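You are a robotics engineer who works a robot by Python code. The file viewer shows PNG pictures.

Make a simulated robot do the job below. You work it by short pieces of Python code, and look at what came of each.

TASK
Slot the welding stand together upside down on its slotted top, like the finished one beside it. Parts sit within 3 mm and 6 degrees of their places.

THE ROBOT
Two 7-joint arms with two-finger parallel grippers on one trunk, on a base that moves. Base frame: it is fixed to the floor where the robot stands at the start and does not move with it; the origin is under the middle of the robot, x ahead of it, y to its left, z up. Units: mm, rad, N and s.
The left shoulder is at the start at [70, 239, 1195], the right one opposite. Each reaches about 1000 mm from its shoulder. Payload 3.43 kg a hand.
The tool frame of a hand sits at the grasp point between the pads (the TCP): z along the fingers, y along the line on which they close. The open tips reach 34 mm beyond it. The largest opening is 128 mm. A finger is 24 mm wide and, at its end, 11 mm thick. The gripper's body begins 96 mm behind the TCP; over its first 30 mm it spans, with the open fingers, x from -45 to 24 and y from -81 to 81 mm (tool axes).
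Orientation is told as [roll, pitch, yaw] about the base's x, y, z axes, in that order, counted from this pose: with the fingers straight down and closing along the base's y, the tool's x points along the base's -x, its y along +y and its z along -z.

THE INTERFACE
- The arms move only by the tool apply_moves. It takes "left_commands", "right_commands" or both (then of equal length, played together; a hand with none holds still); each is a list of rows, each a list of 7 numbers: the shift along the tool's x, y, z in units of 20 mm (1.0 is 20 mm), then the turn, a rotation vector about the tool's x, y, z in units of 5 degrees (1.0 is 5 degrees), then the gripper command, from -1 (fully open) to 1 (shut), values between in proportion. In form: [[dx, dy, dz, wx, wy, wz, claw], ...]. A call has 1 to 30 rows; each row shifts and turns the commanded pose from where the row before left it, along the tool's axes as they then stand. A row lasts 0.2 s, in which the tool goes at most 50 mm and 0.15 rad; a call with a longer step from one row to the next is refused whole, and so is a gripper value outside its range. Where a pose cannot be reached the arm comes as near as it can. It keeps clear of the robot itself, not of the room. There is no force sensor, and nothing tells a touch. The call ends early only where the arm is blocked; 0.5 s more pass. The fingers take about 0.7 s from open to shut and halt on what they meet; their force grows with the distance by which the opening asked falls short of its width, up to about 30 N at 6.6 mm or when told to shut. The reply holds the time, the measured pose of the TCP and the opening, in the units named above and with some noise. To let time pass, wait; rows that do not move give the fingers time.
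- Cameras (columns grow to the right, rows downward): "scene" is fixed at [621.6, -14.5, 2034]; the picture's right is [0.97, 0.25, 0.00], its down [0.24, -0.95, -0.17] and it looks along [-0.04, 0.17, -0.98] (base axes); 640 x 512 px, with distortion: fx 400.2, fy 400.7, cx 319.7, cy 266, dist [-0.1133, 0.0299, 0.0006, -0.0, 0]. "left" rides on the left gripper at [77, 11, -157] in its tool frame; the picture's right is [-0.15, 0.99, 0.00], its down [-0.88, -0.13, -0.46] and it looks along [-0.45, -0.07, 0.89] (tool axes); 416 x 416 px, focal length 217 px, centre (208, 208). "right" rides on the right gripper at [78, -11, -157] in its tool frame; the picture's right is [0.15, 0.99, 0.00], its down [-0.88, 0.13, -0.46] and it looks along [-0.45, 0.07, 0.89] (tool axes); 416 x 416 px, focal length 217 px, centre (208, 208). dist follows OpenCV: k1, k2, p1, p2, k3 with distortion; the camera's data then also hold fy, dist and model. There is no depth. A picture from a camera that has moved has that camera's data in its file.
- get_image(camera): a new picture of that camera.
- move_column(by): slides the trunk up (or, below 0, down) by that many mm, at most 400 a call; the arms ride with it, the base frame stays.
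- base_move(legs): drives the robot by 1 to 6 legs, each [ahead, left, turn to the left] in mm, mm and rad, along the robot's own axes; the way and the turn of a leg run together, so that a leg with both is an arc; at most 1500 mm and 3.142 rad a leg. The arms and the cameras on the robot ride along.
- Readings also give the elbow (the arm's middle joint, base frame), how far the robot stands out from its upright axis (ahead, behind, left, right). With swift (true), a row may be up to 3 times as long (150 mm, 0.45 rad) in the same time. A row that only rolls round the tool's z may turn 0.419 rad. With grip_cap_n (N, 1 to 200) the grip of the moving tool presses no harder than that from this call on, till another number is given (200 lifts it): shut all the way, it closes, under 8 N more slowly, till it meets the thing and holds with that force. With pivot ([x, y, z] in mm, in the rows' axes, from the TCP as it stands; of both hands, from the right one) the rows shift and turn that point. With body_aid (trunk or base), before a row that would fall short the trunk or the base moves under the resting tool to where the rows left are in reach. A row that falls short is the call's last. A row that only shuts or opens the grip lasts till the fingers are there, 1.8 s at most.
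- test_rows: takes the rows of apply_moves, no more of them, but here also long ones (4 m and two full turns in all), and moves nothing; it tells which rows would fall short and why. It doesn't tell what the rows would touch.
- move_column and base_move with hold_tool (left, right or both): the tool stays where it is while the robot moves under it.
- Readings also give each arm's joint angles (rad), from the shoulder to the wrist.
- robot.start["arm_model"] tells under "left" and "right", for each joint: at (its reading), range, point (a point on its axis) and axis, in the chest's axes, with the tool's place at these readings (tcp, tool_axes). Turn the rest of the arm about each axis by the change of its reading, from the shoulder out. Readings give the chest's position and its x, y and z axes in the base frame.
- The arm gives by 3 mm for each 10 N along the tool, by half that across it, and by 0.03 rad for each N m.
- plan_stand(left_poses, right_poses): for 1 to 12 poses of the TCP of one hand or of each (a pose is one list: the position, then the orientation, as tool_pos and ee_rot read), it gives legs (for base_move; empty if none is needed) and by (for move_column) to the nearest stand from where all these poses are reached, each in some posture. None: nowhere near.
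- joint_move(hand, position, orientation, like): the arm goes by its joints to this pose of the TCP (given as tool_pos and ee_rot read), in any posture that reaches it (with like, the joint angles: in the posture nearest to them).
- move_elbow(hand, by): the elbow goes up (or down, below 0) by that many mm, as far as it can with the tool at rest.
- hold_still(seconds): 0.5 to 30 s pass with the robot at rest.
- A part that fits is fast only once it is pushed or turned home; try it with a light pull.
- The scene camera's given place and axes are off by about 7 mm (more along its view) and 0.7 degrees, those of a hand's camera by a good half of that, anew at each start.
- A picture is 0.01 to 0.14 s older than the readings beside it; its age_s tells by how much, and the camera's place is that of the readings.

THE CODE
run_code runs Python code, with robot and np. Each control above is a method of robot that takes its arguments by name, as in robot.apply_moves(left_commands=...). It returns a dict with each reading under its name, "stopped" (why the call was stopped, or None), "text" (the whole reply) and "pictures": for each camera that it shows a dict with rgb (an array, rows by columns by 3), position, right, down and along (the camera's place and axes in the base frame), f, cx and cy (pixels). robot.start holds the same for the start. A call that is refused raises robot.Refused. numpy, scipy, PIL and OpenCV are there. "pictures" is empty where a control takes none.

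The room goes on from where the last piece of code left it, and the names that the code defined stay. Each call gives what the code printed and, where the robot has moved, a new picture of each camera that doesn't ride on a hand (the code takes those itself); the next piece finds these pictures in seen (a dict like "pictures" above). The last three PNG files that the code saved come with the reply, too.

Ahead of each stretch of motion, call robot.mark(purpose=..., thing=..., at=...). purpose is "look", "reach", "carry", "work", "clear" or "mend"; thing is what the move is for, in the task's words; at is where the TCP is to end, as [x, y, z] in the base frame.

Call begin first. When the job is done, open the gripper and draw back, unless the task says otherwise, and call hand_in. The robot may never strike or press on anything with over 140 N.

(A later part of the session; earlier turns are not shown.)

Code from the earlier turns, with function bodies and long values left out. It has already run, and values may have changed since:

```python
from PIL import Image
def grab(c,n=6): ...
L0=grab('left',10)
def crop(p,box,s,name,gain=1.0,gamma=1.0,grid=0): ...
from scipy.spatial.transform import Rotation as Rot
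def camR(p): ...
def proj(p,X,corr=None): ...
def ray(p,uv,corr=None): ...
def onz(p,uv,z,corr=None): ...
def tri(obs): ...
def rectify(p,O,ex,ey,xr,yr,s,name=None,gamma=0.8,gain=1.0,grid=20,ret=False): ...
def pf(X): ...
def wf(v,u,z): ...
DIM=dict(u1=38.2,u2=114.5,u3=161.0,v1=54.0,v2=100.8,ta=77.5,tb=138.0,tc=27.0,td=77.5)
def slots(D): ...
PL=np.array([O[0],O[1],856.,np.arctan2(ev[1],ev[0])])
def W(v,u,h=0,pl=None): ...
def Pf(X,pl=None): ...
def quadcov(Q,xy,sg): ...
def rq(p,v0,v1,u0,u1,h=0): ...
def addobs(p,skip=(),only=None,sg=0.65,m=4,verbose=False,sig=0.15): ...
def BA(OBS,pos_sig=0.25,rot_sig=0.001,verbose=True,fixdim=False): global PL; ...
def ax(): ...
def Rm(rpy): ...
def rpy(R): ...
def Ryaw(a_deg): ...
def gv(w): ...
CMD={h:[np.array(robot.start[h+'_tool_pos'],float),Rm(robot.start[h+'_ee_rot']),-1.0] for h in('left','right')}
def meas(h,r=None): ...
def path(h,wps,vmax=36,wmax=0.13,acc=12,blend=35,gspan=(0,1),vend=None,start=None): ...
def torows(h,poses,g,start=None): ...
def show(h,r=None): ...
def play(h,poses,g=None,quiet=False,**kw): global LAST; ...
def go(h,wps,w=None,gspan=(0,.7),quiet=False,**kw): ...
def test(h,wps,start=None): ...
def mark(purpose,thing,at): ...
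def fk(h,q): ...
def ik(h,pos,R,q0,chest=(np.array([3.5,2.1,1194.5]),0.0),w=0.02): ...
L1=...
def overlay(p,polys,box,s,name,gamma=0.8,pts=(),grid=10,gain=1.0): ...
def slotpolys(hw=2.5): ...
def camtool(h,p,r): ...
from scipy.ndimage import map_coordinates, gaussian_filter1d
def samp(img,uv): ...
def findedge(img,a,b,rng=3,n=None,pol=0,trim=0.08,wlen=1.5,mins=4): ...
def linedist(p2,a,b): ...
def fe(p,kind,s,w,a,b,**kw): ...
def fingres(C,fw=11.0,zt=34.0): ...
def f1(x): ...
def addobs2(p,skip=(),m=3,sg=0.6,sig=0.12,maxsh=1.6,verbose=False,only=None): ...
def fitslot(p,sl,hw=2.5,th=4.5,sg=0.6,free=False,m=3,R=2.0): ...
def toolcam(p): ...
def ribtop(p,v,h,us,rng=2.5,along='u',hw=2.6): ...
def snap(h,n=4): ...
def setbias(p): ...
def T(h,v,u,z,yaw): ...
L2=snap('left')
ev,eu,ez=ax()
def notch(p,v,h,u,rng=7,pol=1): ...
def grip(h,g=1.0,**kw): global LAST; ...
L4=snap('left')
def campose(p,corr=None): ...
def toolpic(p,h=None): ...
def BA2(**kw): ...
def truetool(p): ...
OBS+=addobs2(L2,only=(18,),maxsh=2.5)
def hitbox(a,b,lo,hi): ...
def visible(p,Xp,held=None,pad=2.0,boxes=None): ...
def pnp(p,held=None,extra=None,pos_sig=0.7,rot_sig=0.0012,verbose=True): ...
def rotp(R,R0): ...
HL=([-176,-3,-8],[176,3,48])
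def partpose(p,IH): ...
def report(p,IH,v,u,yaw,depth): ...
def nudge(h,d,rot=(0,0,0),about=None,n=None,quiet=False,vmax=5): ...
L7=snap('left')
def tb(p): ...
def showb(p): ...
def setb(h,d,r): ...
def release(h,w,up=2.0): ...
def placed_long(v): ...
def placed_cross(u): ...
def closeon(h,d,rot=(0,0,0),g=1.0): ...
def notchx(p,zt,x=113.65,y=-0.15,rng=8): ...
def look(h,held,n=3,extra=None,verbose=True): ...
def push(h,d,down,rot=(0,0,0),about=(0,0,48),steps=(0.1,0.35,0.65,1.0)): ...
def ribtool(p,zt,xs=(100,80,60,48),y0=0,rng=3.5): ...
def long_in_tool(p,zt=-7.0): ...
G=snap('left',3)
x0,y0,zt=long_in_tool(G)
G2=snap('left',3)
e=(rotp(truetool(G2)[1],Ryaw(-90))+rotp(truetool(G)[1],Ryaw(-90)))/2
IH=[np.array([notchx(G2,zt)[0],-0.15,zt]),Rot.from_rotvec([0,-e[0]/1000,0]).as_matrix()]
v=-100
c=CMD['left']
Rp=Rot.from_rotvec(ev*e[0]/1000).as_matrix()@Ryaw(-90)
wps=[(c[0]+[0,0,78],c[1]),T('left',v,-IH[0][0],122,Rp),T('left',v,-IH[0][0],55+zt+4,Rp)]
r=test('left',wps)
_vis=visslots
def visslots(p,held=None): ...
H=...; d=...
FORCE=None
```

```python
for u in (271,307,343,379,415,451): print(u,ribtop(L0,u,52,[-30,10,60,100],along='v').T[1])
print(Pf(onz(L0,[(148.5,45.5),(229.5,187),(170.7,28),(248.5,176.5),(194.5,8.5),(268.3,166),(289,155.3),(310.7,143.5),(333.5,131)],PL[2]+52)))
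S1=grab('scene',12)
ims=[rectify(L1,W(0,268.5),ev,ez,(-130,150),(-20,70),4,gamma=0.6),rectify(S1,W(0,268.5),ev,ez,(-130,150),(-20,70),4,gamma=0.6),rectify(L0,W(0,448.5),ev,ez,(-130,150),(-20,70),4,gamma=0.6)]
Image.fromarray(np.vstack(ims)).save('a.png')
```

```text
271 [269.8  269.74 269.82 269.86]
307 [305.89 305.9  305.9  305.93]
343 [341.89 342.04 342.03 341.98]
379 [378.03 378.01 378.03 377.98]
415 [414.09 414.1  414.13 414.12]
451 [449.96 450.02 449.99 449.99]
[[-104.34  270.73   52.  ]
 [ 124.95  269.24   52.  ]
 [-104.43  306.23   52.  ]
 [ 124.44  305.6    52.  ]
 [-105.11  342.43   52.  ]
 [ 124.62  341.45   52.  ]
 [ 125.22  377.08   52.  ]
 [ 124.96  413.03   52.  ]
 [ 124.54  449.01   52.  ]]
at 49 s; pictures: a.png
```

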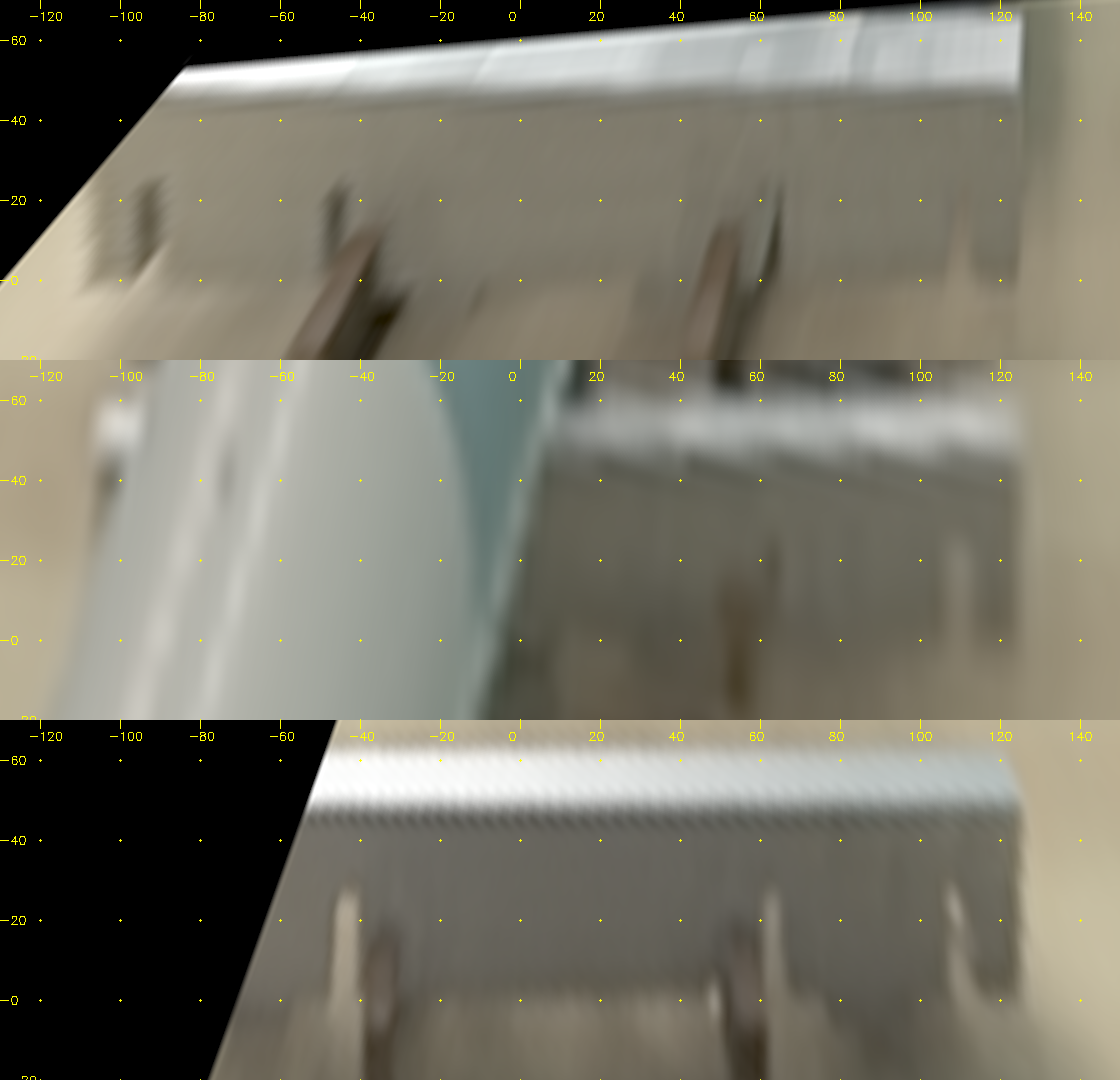

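```python
PICS=[L0,L1,L2,L4,L7,H]
mark('clear','long rib',W(v,0,105))
release('left',20,up=1.8); placed_long(v)
setb('left',[0.2,0,-1.0],[-1,1,-0.8])
mark('reach','cross rib',W(10,269.9,45))
c=CMD['left']
wps=[(c[0]+[0,0,75],c[1]),T('left',-22,185,122,-22)]
test('left',wps+[T('left',10,269.9,116,0),T('left',10,269.9,45,0)])
go('left',wps,blend=25,vend=10)
L9=look('left',None,n=5); showb(L9); PICS.append(L9)
overlay(L9,slotpolys(),(0,0,416,300),3,'a.png',grid=20);
ims=[rectify(L9,W(0,u-2.5),ev,ez,(-130,150),(-20,70),4,gamma=0.6) for u in (269.9,305.9,341.9)]
Image.fromarray(np.vstack(ims)).save('b.png')
R5=snap('right'); crop(R5,(195,140,395,280),6,'c.png',gamma=0.8,grid=10);
```

```text
every row is in reach
left t=52.5 vuh=[-21.87 187.19 123.55] rp=[1. 1.] yaw=-22.14 w=19.7 | meas-cmd [0.33 2.19 0.55] rot(mrad) [ 0.3   1.55 -3.2 ] stop=None
pnp slots [1, 2, 11, 12] rms 0.71 dc [-0.57  0.45  0.2   0.55  0.39 -0.91]
true [-22.28 185.07 123.27] bias [-0.08  0.07  0.27] [ 3.5   2.96 -5.03]
at 53 s; pictures: scene, a.png, b.png, c.png
```

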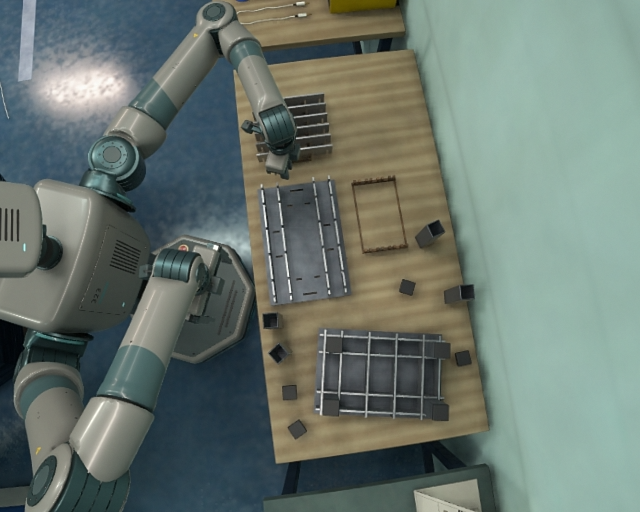

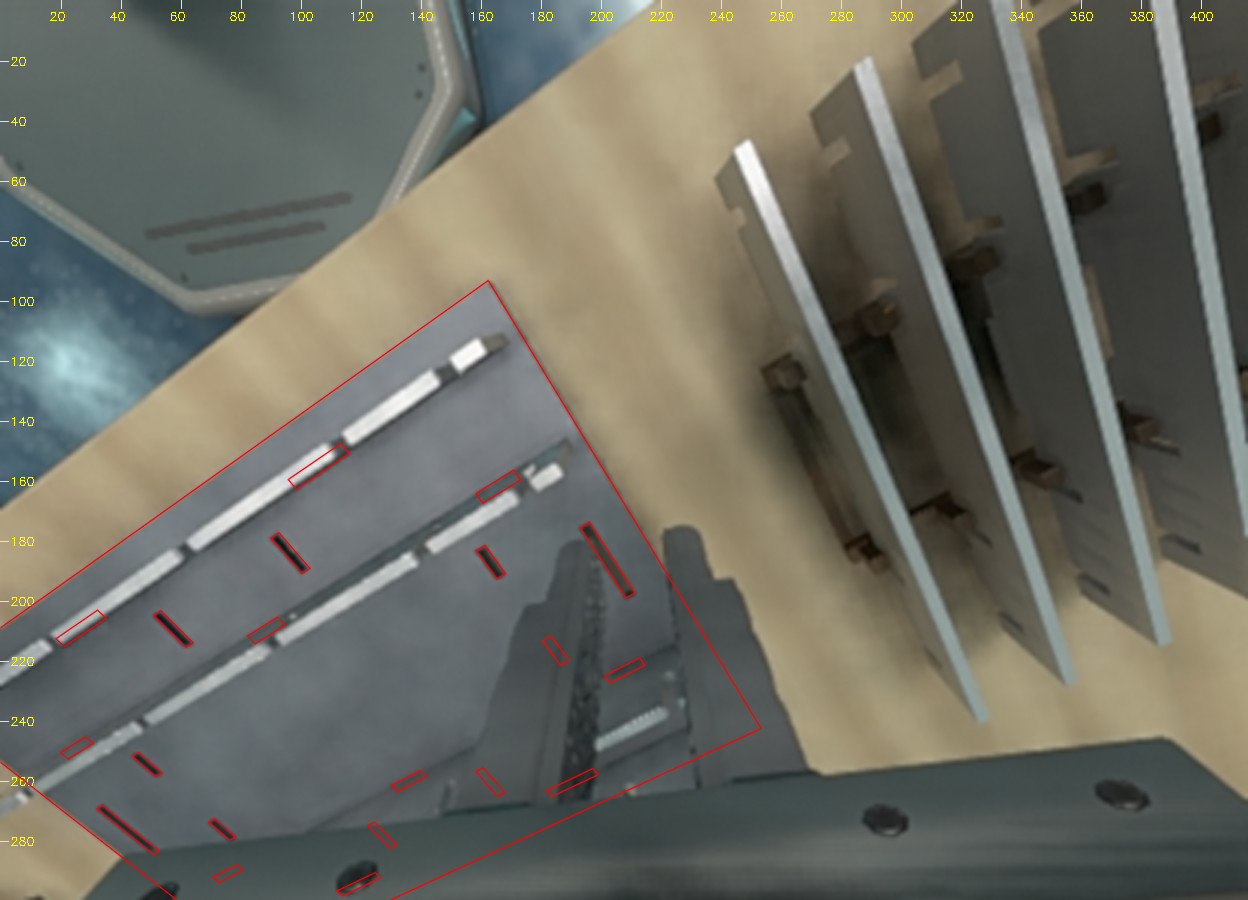

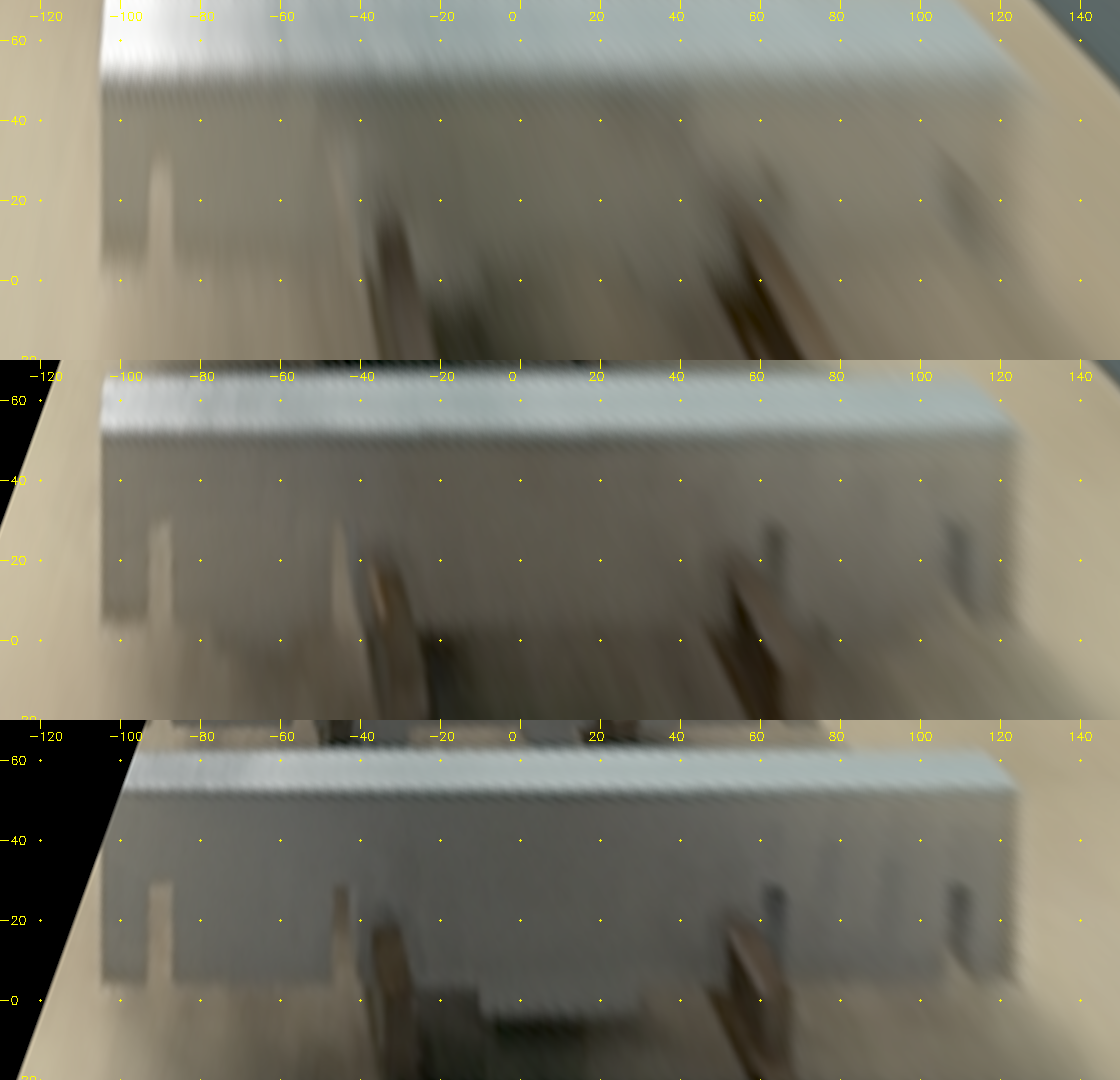

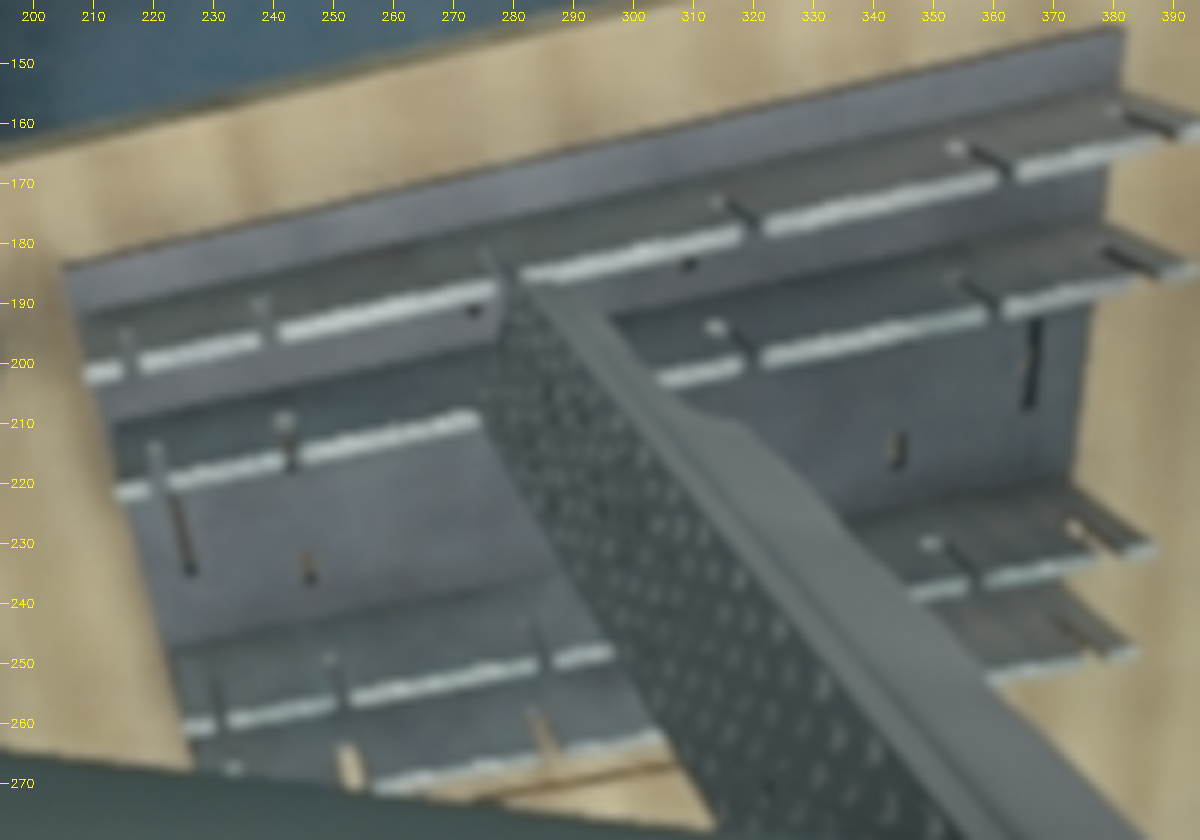

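```python
FORCE=(0,1,2,10,11,12); pnp(L9,None,pos_sig=1.0,rot_sig=.0015); FORCE=None
for p in (L7,H,L9): OBS+=p['obs']
BA2(pos_sig=0.7,rot_sig=0.0015)
for v_ in (-100,-53.7): print(ribtop(L9,v_,50,[135,95,60,15,-15,-70]).T[1:],[notch(L9,v_,50,u,rng=8) for u in (160,113.7,37.9,-37.9)])
for v_ in (-100,-53.7,53.7,100): print(ribtop(S1,v_,50,[135,75,0,-75,-135],hw=3).T[1])
```

```text
pnp slots [0, 1, 2, 10, 11, 12] rms 0.88 dc [-0.72  0.25  0.22  0.5   0.76 -2.24]
PL [497.47 244.28 853.83] 22.037 sd [0.32 0.41 0.65] 0.063
{'u1': np.float64(37.93), 'u2': np.float64(113.55), 'u3': np.float64(160.03), 'v1': np.float64(53.65), 'v2': np.float64(99.91), 'ta': np.float64(75.97), 'tb': np.float64(136.85), 'tc': np.float64(26.96), 'td': np.float64(76.92)}
scene [-1.52 -1.66 15.07] [-5.27 -3.56 -0.91] sd [3.34 3.31 2.2 ] [2.77 2.81 1.42]
left [-1.6   0.62  2.31] [ 6.3  -5.31  1.56] sd [0.23 0.25 0.31] [0.89 1.02 0.78]
right [-1.81 -0.74  6.27] [ 0.28 -3.85 -1.18] sd [1.31 1.39 1.18] [2.51 2.36 1.84]
scene 20 rms 0.1 max 0.24 9
left 16 rms 0.08 max 0.27 0
right 16 rms 0.11 max 0.23 3
left 14 rms 0.1 max 0.27 0
left 8 rms 0.1 max 0.28 18
left 11 rms 0.09 max 0.24 12
left 8 rms 0.09 max 0.23 12
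left 3 rms 0.03 max 0.05 11
left 6 rms 0.12 max 0.2 0
pose noise [[-0.05  0.6  -0.02 -0.06 -0.5   0.63]
 [-0.14 -0.06  0.34  0.04 -0.54 -0.17]
 [-0.12  0.08 -1.03  0.81 -0.69 -1.12]
 [ 0.03 -0.57 -0.41 -0.14 -0.78  1.45]
 [-0.75 -0.2   0.01 -0.34 -0.4   0.39]
 [ 0.8   0.23  0.31  0.36  1.47  0.25]
 [-0.31 -0.18  0.83 -0.29 -1.12  0.59]
 [-0.38  0.15 -0.17  0.52  0.5  -1.93]]
[[-100.32 -100.28 -100.18 -100.13 -100.04 -101.52]
 [   5.29    5.33    5.19    5.53    5.25    8.6 ]] [array([159.49,   7.23]), array([113.1 ,   7.03]), array([38.08,  5.27]), array([-37.4 ,   4.46])]
[[-54.2  -54.17 -54.11 -54.09 -53.96 -53.92]
 [  5.37   5.53   5.29   5.52   5.11   5.53]] [array([159.21,   7.25]), array([112.82,   7.16]), array([37.88,  5.19]), array([-37.6 ,   4.63])]
[ -96.52 -103.37 -100.34  -99.66 -100.49]
[-51.08 -53.38 -53.64 -53.72 -53.27]
[54.17 54.79 54.23 54.6  54.79]
[100.78 100.39 100.21 100.6  100.8 ]
at 53 s; pictures: none, as the robot has not moved
```

```python
DIM.update(u1=37.9,u2=113.6,u3=160.0,v1=53.62,v2=100.0)
LINES=[('u',-100.15,50,175),('u',-53.95,50,175),('u',53.9,50,175),('u',100.25,50,175)]  # along, offset, h, half length
def strip(p,f,rng=2.5):
    """f(along,across)->world points. returns centre offset, width, contrast"""
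    ds=np.arange(-2.6-rng-2,2.6+rng+2,.1); g=f(np.linspace(-3,3,7)[None,:],ds[:,None])
    pr=samp(p['rgb'],proj(p,g)).mean(1)[:,2]; d=gaussian_filter1d(pr,4,order=1)*10
    k=52; sc=np.minimum(d[:-k],-d[k:])+0.2*(d[:-k]-d[k:]); i0=sc.argmax(); i=max(i0-7,0)+d[max(i0-7,0):i0+8].argmax(); j=i0+k-7+d[i0+k-7:i0+k+8].argmin()
    if min(d[i],-d[j])<3: return None
    def cen(i,s):
        a,b=max(i-10,0),i+11; w=np.clip(s*d[a:b]-.6*s*d[i],0,None); return ds[a:b]@w/w.sum()
    a,b=cen(i,1),cen(j,-1); return (a+b)/2,b-a,min(d[i],-d[j])
def lineobs(p,held,lines=None,verbose=False,rng=2.5):
    out=[]
    for al,off,h,hl in (lines or LINES):
        st=[-137,-95,-76,-57,-18,0,18,57,76,95,137] if al=='u' else [-85,-70,-38,-20,0,20,38,70,85]
        pts=[]
        for s in st:
            P=np.array([[off+a,s+b,h+1.2] if al=='u' else [s+b,off+a,h+1.2] for a in(-5,5) for b in(-4,4)])
            if not visible(p,P,held,pad=1.0).all(): continue
            f=(lambda b,a:W(off+a,s+b,h)) if al=='u' else (lambda b,a:W(s+b,off+a,h))
            o=strip(p,f,rng)
            if o is None or not 4.5<o[1]<6.2: continue
            pts.append((s,o[0],proj(p,f(0,o[0]))))
        if pts:
            out.append((al,off,h,pts))
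            if verbose: print(al,off,[(s,round(float(e),2)) for s,e,_ in pts])
    return out
def lineres(p,obs,c,sig=0.22):
    r=[]
    for al,off,h,pts in obs:
        X=Pf(onz(p,np.array([q[2] for q in pts]),PL[2]+h,c).reshape(-1,3)); e=X[:,0 if al=='u' else 1]-off
        r.append([e.mean()/sig]); r.append((e-e.mean())/0.2)
    return np.concatenate(r) if r else np.zeros(0)
def look(h,held,n=3,verbose=True,p=None):
    p=p or snap(h,n)
    pnp(p,held,pos_sig=1.0,rot_sig=.0015,verbose=False)
    lo=lineobs(p,held); pnp(p,held,extra=lambda c:lineres(p,lo,c),pos_sig=1.0,rot_sig=.0015,verbose=verbose); p['lo']=lo
    if verbose:
        print('lines',[(al,off,len(pts),round(float(np.mean(Pf(onz(p,np.array([q[2] for q in pts]),PL[2]+hh).reshape(-1,3))[:,0 if al=='u' else 1])),2)) for al,off,hh,pts in lo])
    return p
def endx(p,zt,y,x=115,rng=6):
    q=toolpic(p); xs=x+np.arange(-rng,rng,.1)
    g=np.stack(np.broadcast_arrays(xs[:,None],y+np.linspace(-1.2,1.2,5)[None,:],zt),-1)
    pr=samp(p['rgb'],proj(q,g)).mean(1)[:,2]; d=gaussian_filter1d(pr,3,order=1); i=8+d[8:-9].argmin()
    w=np.clip(-d[i-8:i+9]+.6*d[i],0,None); return xs[i-8:i+9]@w/w.sum()-x
look('left',None,p=L9)
setb('left',[0.0,0,-0.5],[1.5,2,-2.5])
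mark('reach','cross rib',W(10,269.9,45))
go('left',[T('left',10,269.9,116,0),T('left',10,269.9,45,0)],blend=25,vend=8)
HC=([-116,-3,-8],[116,3,48])
G=look('left',HC); showb(G); PICS.append(G)
zt=Pf(truetool(G)[0])[2]-52; rt=ribtool(G,zt); print(zt,rt.T,endx(G,zt,np.median(rt[:,1])))
for k in (1,2): print(ribtool(G,zt,y0=36*k).T[1])
overlay(G,slotpolys(),(0,0,416,300),3,'a.png',grid=20);
ims=[rectify(G,W(0,u-2.5),ev,ez,(-130,150),(-20,70),4,gamma=0.6) for u in (341.9,377.9,413.9)]
Image.fromarray(np.vstack(ims)).save('b.png')
```

```text
pnp slots [1, 2, 11, 12] rms 0.44 dc [-0.24  0.28  0.25  0.51 -0.48 -0.7 ]
lines [('u', -100.15, 7, -100.13), ('u', -53.95, 10, -54.07), ('u', 53.9, 1, 54.04)]
left t=54.9 vuh=[ 10.1  270.6   45.67] rp=[2. 0.] yaw=0.31 w=19.7 | meas-cmd [0.1  0.7  0.17] rot(mrad) [3.49 2.01 2.88] stop=None
pnp slots [10, 11, 15] rms 0.47 dc [ 0.63  0.95  0.49 -0.55  0.06 -0.5 ]
lines [('u', 53.9, 2, 54.03)]
true [  9.11 269.68  45.37] bias [-0.89 -0.22 -0.13] [ 5.41  3.97 -0.31]
-6.632852607674522 [[100.    80.    60.    48.  ]
 [  0.65   0.54   0.45   0.44]
 [  4.91   4.97   4.98   5.11]] -1.0129518062400393
[36.66 36.67 36.64 36.64]
[72.72 72.7  72.72 72.73]
at 55 s; pictures: scene, a.png, b.png
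```

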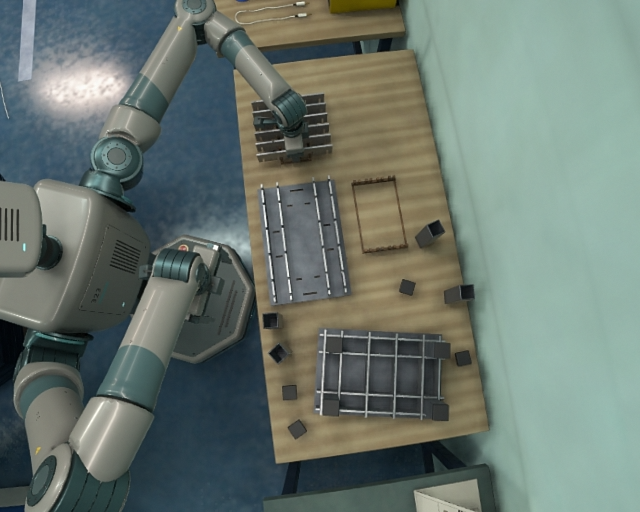

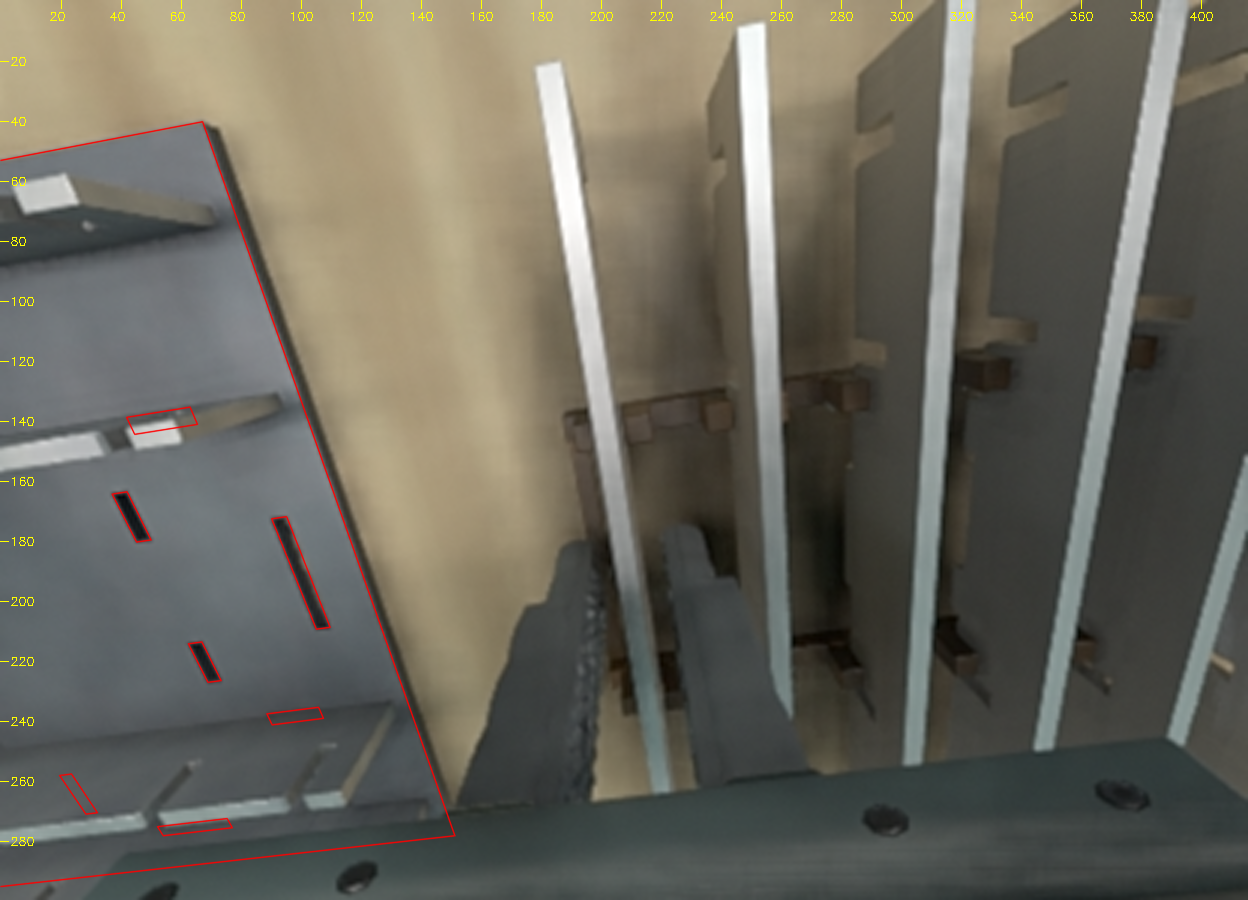

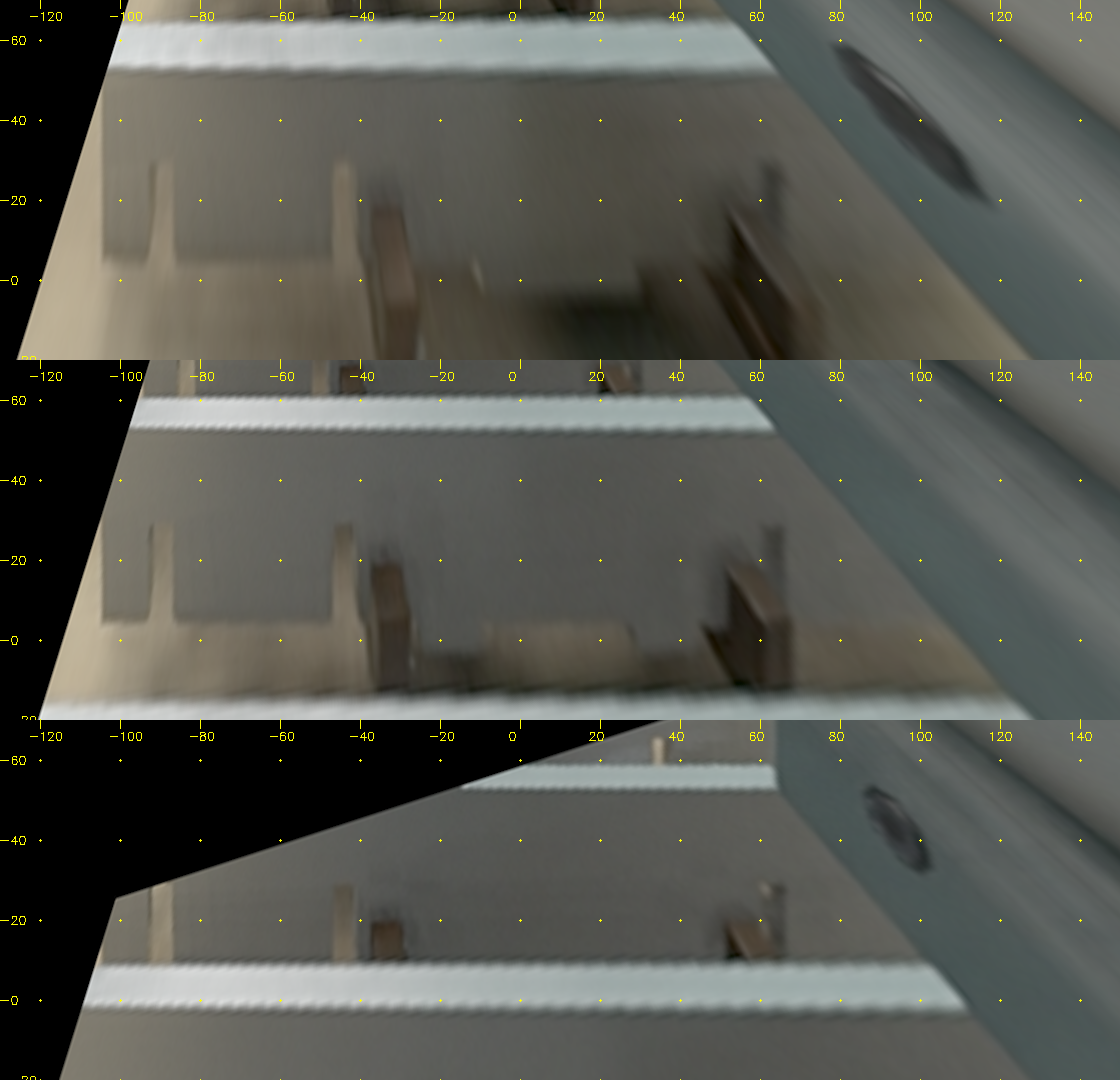

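```python
ims=[rectify(G,W(0,377.9-2.5),ev,ez,(-115,75),(-15,65),7,gamma=0.7,grid=5 and 10),rectify(L2,W(293.9-2.5,0),eu,ez,(-20,170),(-15,65),7,gamma=0.7,grid=10)]
Image.fromarray(np.vstack(ims)).save('b.png')
print(rotp(truetool(G)[1],Ryaw(0)))
y0=np.median(rt[:,1])
closeon('left',[0.7,y0+0.2,0])
G2=look('left',HC); showb(G2); t3,R3=truetool(G2); zt=Pf(t3)[2]-52; e=rotp(R3,Ryaw(0)); rt=ribtool(G2,zt); x0=endx(G2,zt,-0.2); print(zt,e,x0,rt.T)
IH=[np.array([x0,-0.25,zt]),Rot.from_rotvec([0,-e[1]/1000,0]).as_matrix()]
print(rotp(partpose(G2,IH)[1],Ryaw(0)),Pf(partpose(G2,IH)[0]))
```

```text
[3.92 1.96 2.19]
left t=55.7 vuh=[ 10.81 270.75  45.47] rp=[0. 2.] yaw=0.31 w=4.9 | meas-cmd [ 0.11  0.15 -0.03] rot(mrad) [1.49 4.   2.88] stop=None
pnp slots [10, 11, 15] rms 0.5 dc [ 0.15 -0.3   0.61  0.1  -0.22  0.26]
lines [('u', 53.9, 2, 54.01)]
true [ 10.57 270.14  44.53] bias [-0.13 -0.45 -0.97] [ 2.38  4.   -1.22]
-7.472265153888202 [0.88 2.   1.28] 0.3157459218610654 [[100.    80.    60.    48.  ]
 [ -0.06  -0.11  -0.16  -0.15]
 [  4.9    4.95   4.96   5.08]]
[0.88 0.   1.28] [ 10.27 269.88  52.  ]
at 56 s; pictures: scene, b.png
```

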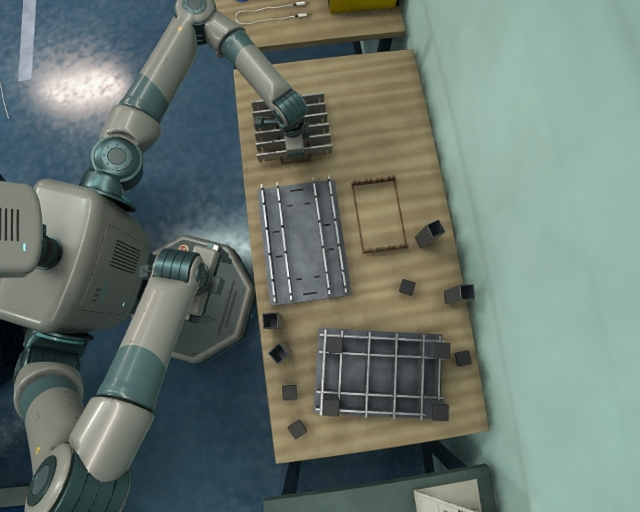

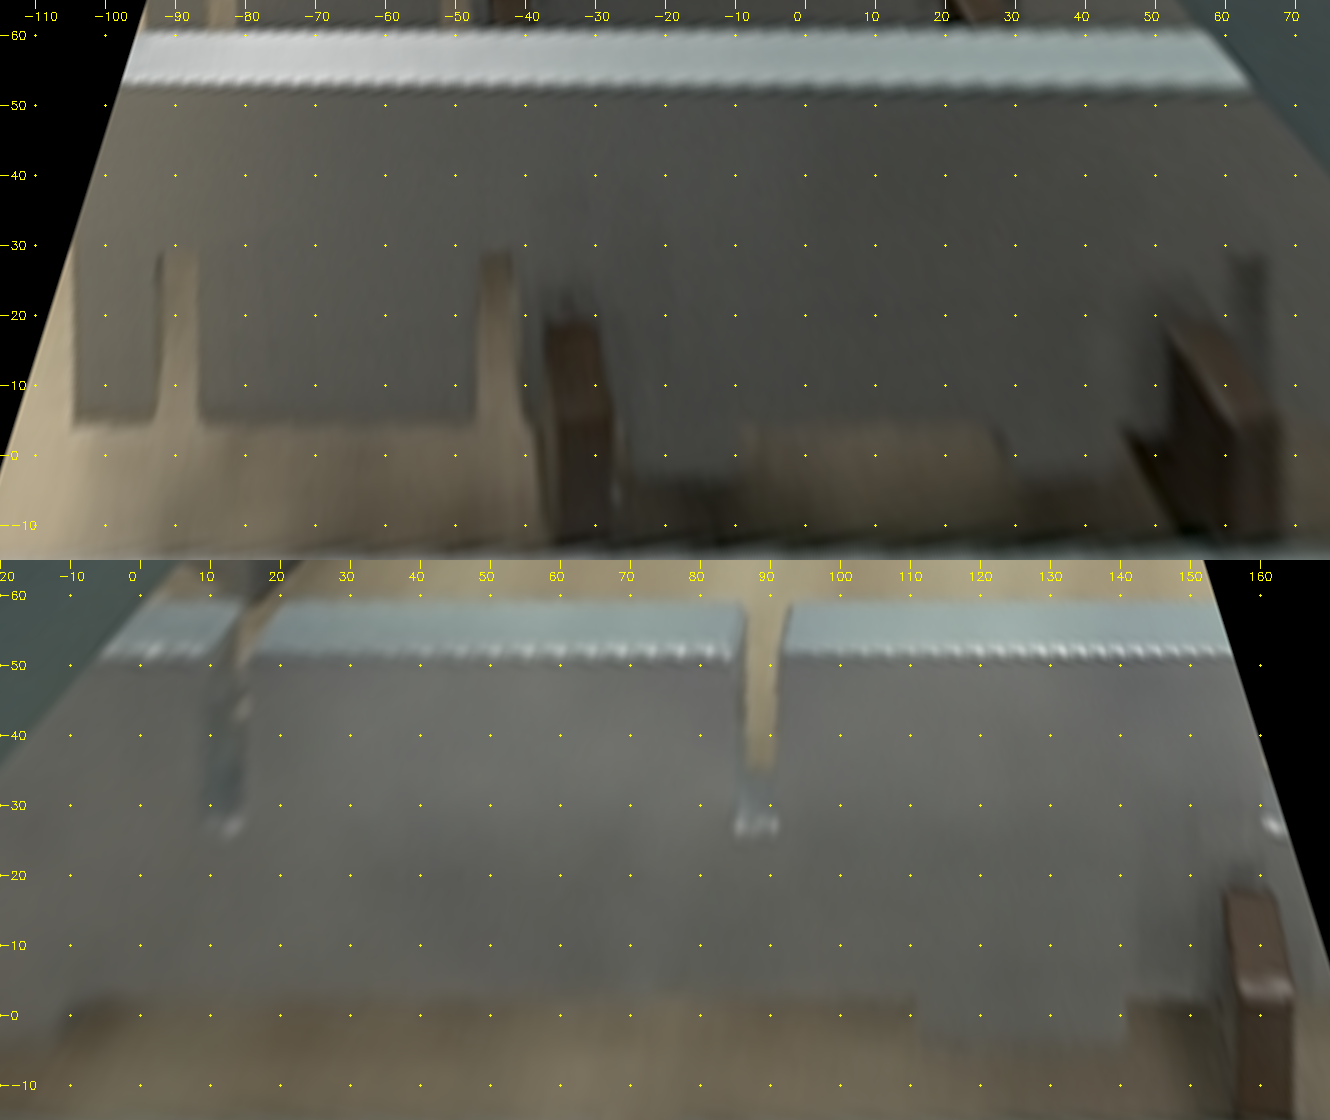

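```python
def carry_cross(u,bias,brot,lift=72):
    setb('left',bias,brot); c=CMD['left']
    Rp=Ryaw(0)@IH[1].T
    wps=[(c[0]+[0,0,lift],c[1]),T('left',IH[0][0],u-IH[0][1],45+lift,Rp),T('left',IH[0][0],u-IH[0][1],102.5+IH[0][2],Rp)]
    r=test('left',wps)
    if 'short' in r['text']: raise RuntimeError('reach')
    mark('carry','cross rib',W(0,u,43))
    go('left',wps,blend=20,vend=6,acc=10)
    H=look('left',HC); showb(H); print('in hand',endx(H,IH[0][2],-0.2),ribtool(H,IH[0][2]).T[1]); PICS.append(H)
    return H
u=-DIM['u2']
H=carry_cross(u,[0,0.3,-0.8],[1,2,-1])
d,rr=report(H,IH,0,u,0,48)
overlay(H,slotpolys(),(0,0,416,300),3,'a.png',grid=20);
R5=snap('right'); crop(R5,(195,140,395,280),6,'b.png',gamma=0.8,grid=10);
```

```text
every row is in reach
left t=59.8 vuh=[   0.76 -113.88   97.67] rp=[-6. -1.] yaw=-0.15 w=5.1 | meas-cmd [ 0.44 -0.23  1.84] rot(mrad) [-5.   -0.99 -3.62] stop=None
pnp slots [0, 2, 12] rms 0.57 dc [-0.68 -0.61 -0.21 -0.1  -1.61 -0.65]
lines [('u', -100.15, 7, -100.06), ('u', -53.95, 7, -54.05), ('u', 53.9, 6, 54.05)]
true [  -0.05 -113.42   96.21] bias [-0.37  0.23  0.38] [-7.13 -1.83 -6.09]
in hand 0.28640783114366286 [-0.12 -0.13 -0.09 -0.13]
part bottom off [-0.2  -0.39 55.69] top [  -0.38 -113.6   103.68] rot mrad [-8.14 -3.83 -5.09]
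at 60 s; pictures: scene, a.png, b.png
```

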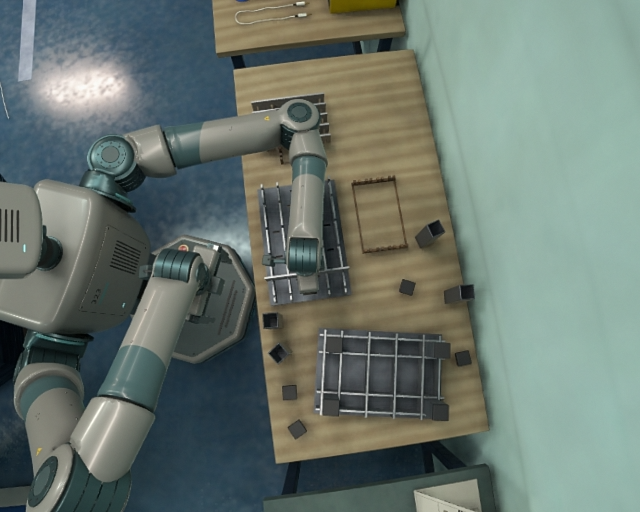

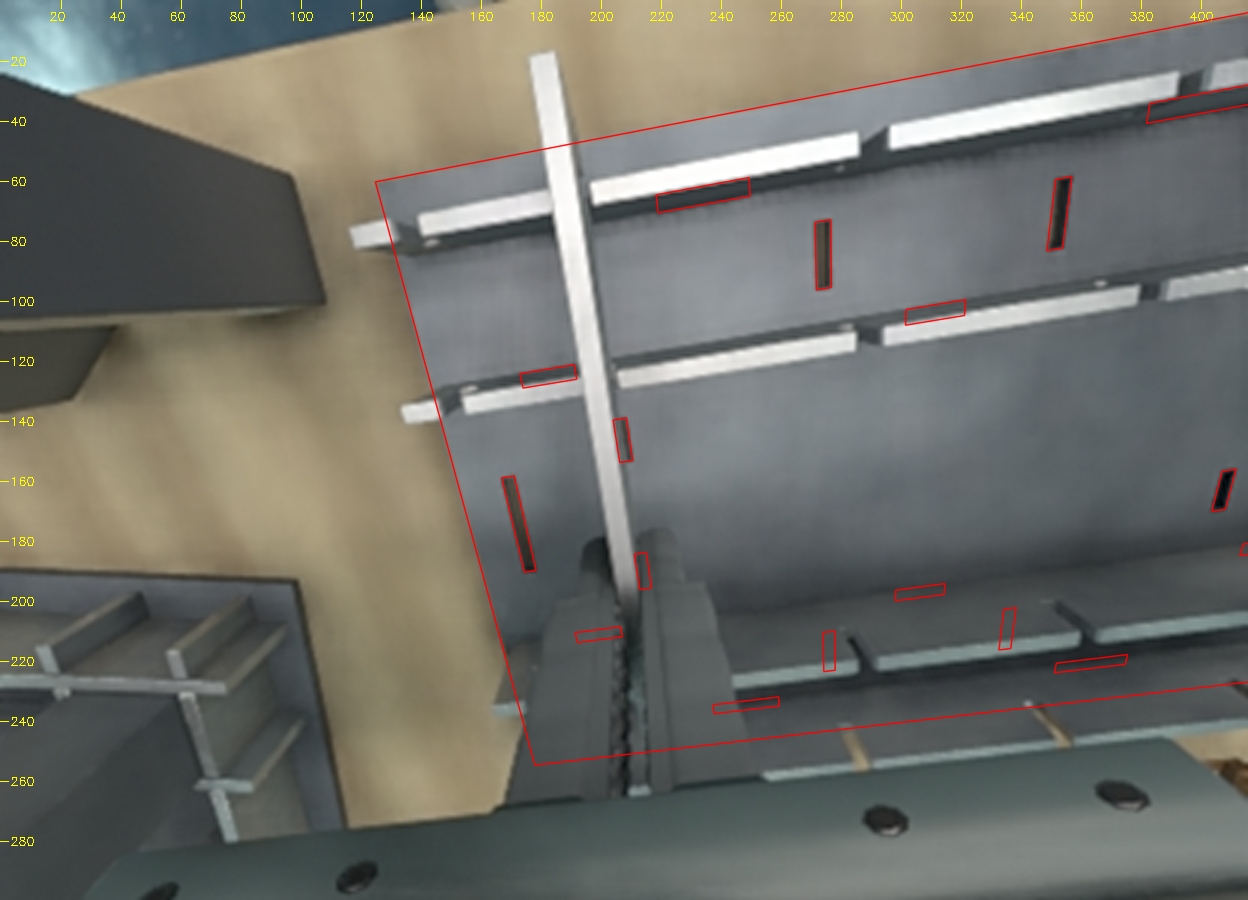

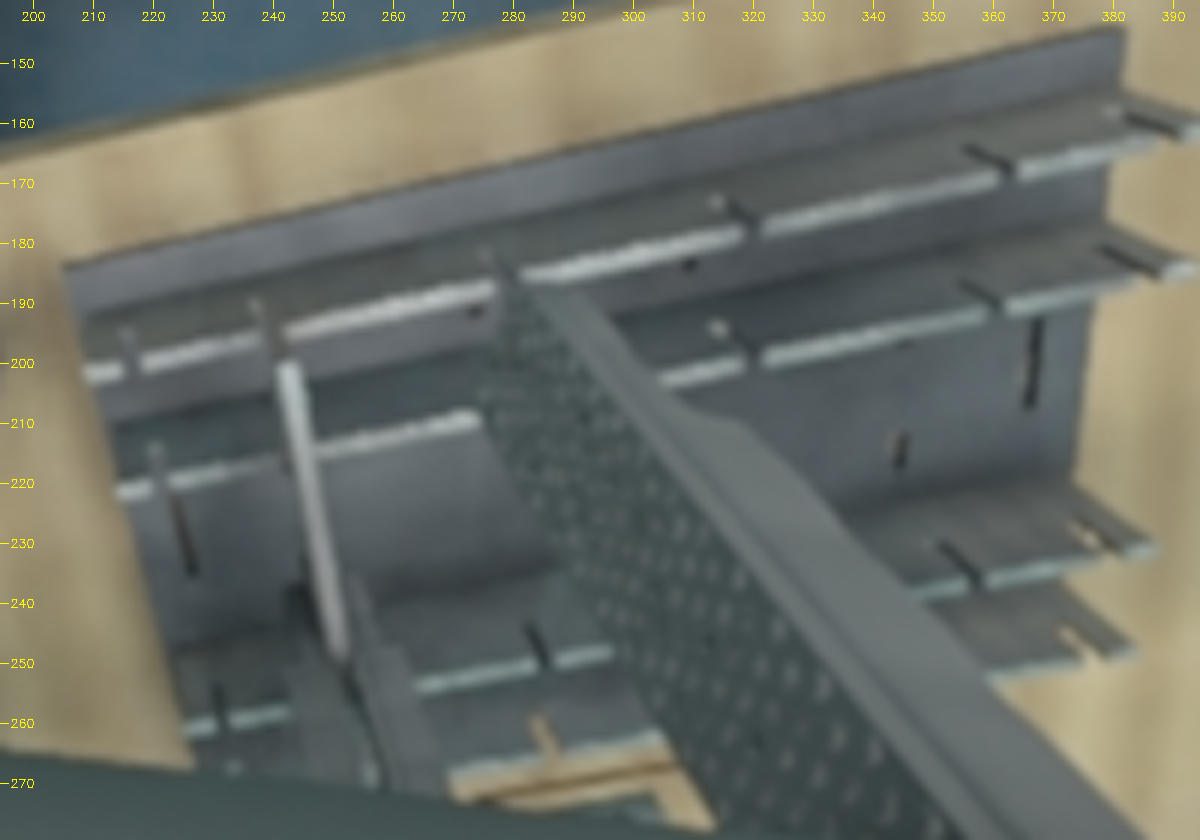

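```python
mark('work','cross rib',W(0,u,43))
push('left',-d*0.7,d[2]+48-57.7,rot=-rr*0.9,about=[0,0,41],steps=(0.03,0.12,0.27,0.44,0.61,0.77,0.9,1.0))
H=look('left',HC); showb(H); print('in hand',endx(H,IH[0][2],-0.2),ribtool(H,IH[0][2]).T[1]); d,rr=report(H,IH,0,u,0,56)
overlay(H,slotpolys(),(0,0,416,300),3,'a.png',grid=20);
```

```text
left t=61.9 vuh=[   1.3  -112.27   49.87] rp=[5. 4.] yaw=0.31 w=5.1 | meas-cmd [0.7  1.4  0.03] rot(mrad) [-1.34  0.58 -0.21] stop=None
pnp slots [0, 2, 12] rms 0.56 dc [ 0.04  0.79  0.28 -0.61 -1.5  -1.02]
lines [('u', -100.15, 5, -100.17), ('u', -53.95, 6, -54.15)]
true [   0.07 -113.46   49.44] bias [-0.53  0.21 -0.4 ] [-5.35 -1.91 -4.96]
in hand 0.307959650118633 [-0.02 -0.1  -0.16 -0.14]
part bottom off [-0.21 -0.07  0.91] top [  -0.24 -113.72   56.91] rot mrad [ 0.98 -0.47  0.61]
at 62 s; pictures: scene, a.png
```

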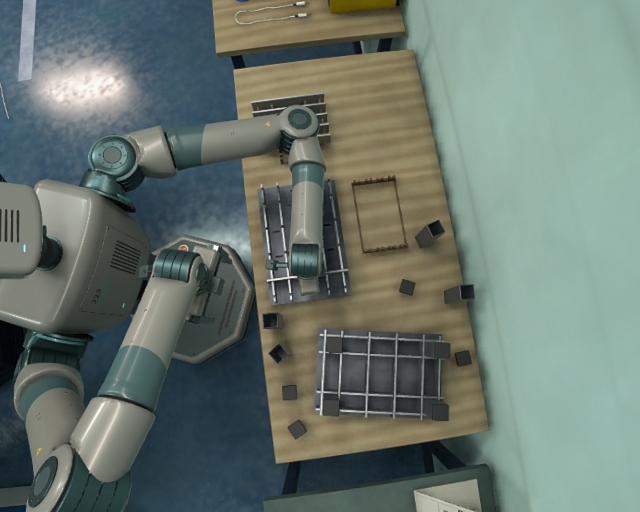

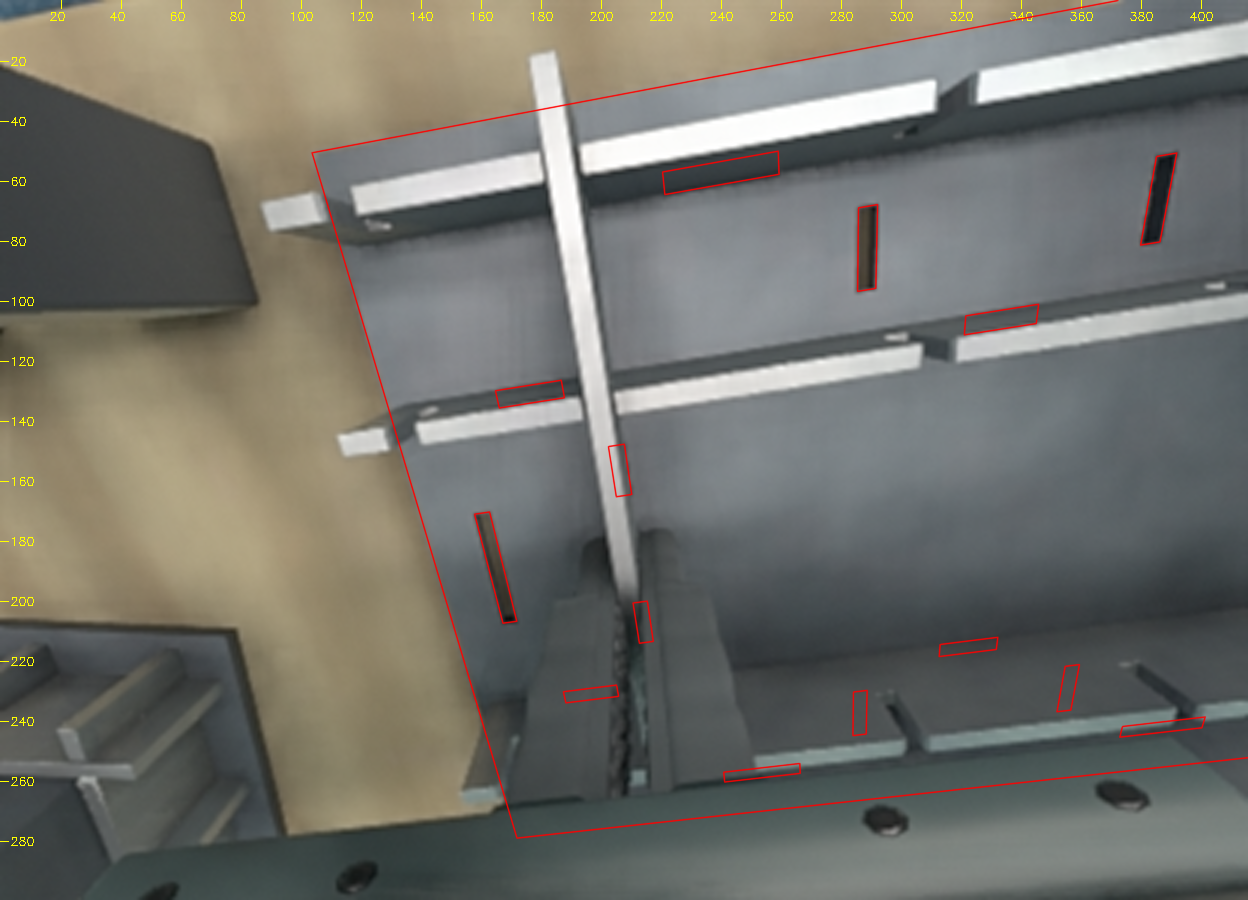

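```python
push('left',-d*0.6,d[2]+6+2.5,steps=(0.2,0.45,0.75,1.0))
H=look('left',HC); showb(H); print('in hand',endx(H,IH[0][2],-0.2),ribtool(H,IH[0][2]).T[1]); d,rr=report(H,IH,0,u,0,56)
crop(H,(120,10,300,160),7,'a.png',grid=20);
```

```text
left t=62.9 vuh=[   0.73 -111.82   44.17] rp=[2. 3.] yaw=0.25 w=5.1 | meas-cmd [0.   1.81 3.74] rot(mrad) [-4.33 -0.44 -1.2 ] stop=None
pnp slots [0, 2, 12] rms 0.53 dc [-0.03  0.2   0.31 -0.86 -1.92 -0.63]
lines [('u', -100.15, 5, -100.07), ('u', -53.95, 6, -54.03)]
true [   0.24 -113.62   42.21] bias [-0.48  0.01  1.78] [-4.98  1.14 -3.16]
in hand 0.2981603298467945 [-0.06 -0.1  -0.16 -0.13]
part bottom off [-0.19 -0.21 -6.32] top [  -0.04 -113.88   49.68] rot mrad [1.36 2.59 2.4 ]
at 63 s; pictures: scene, a.png
```

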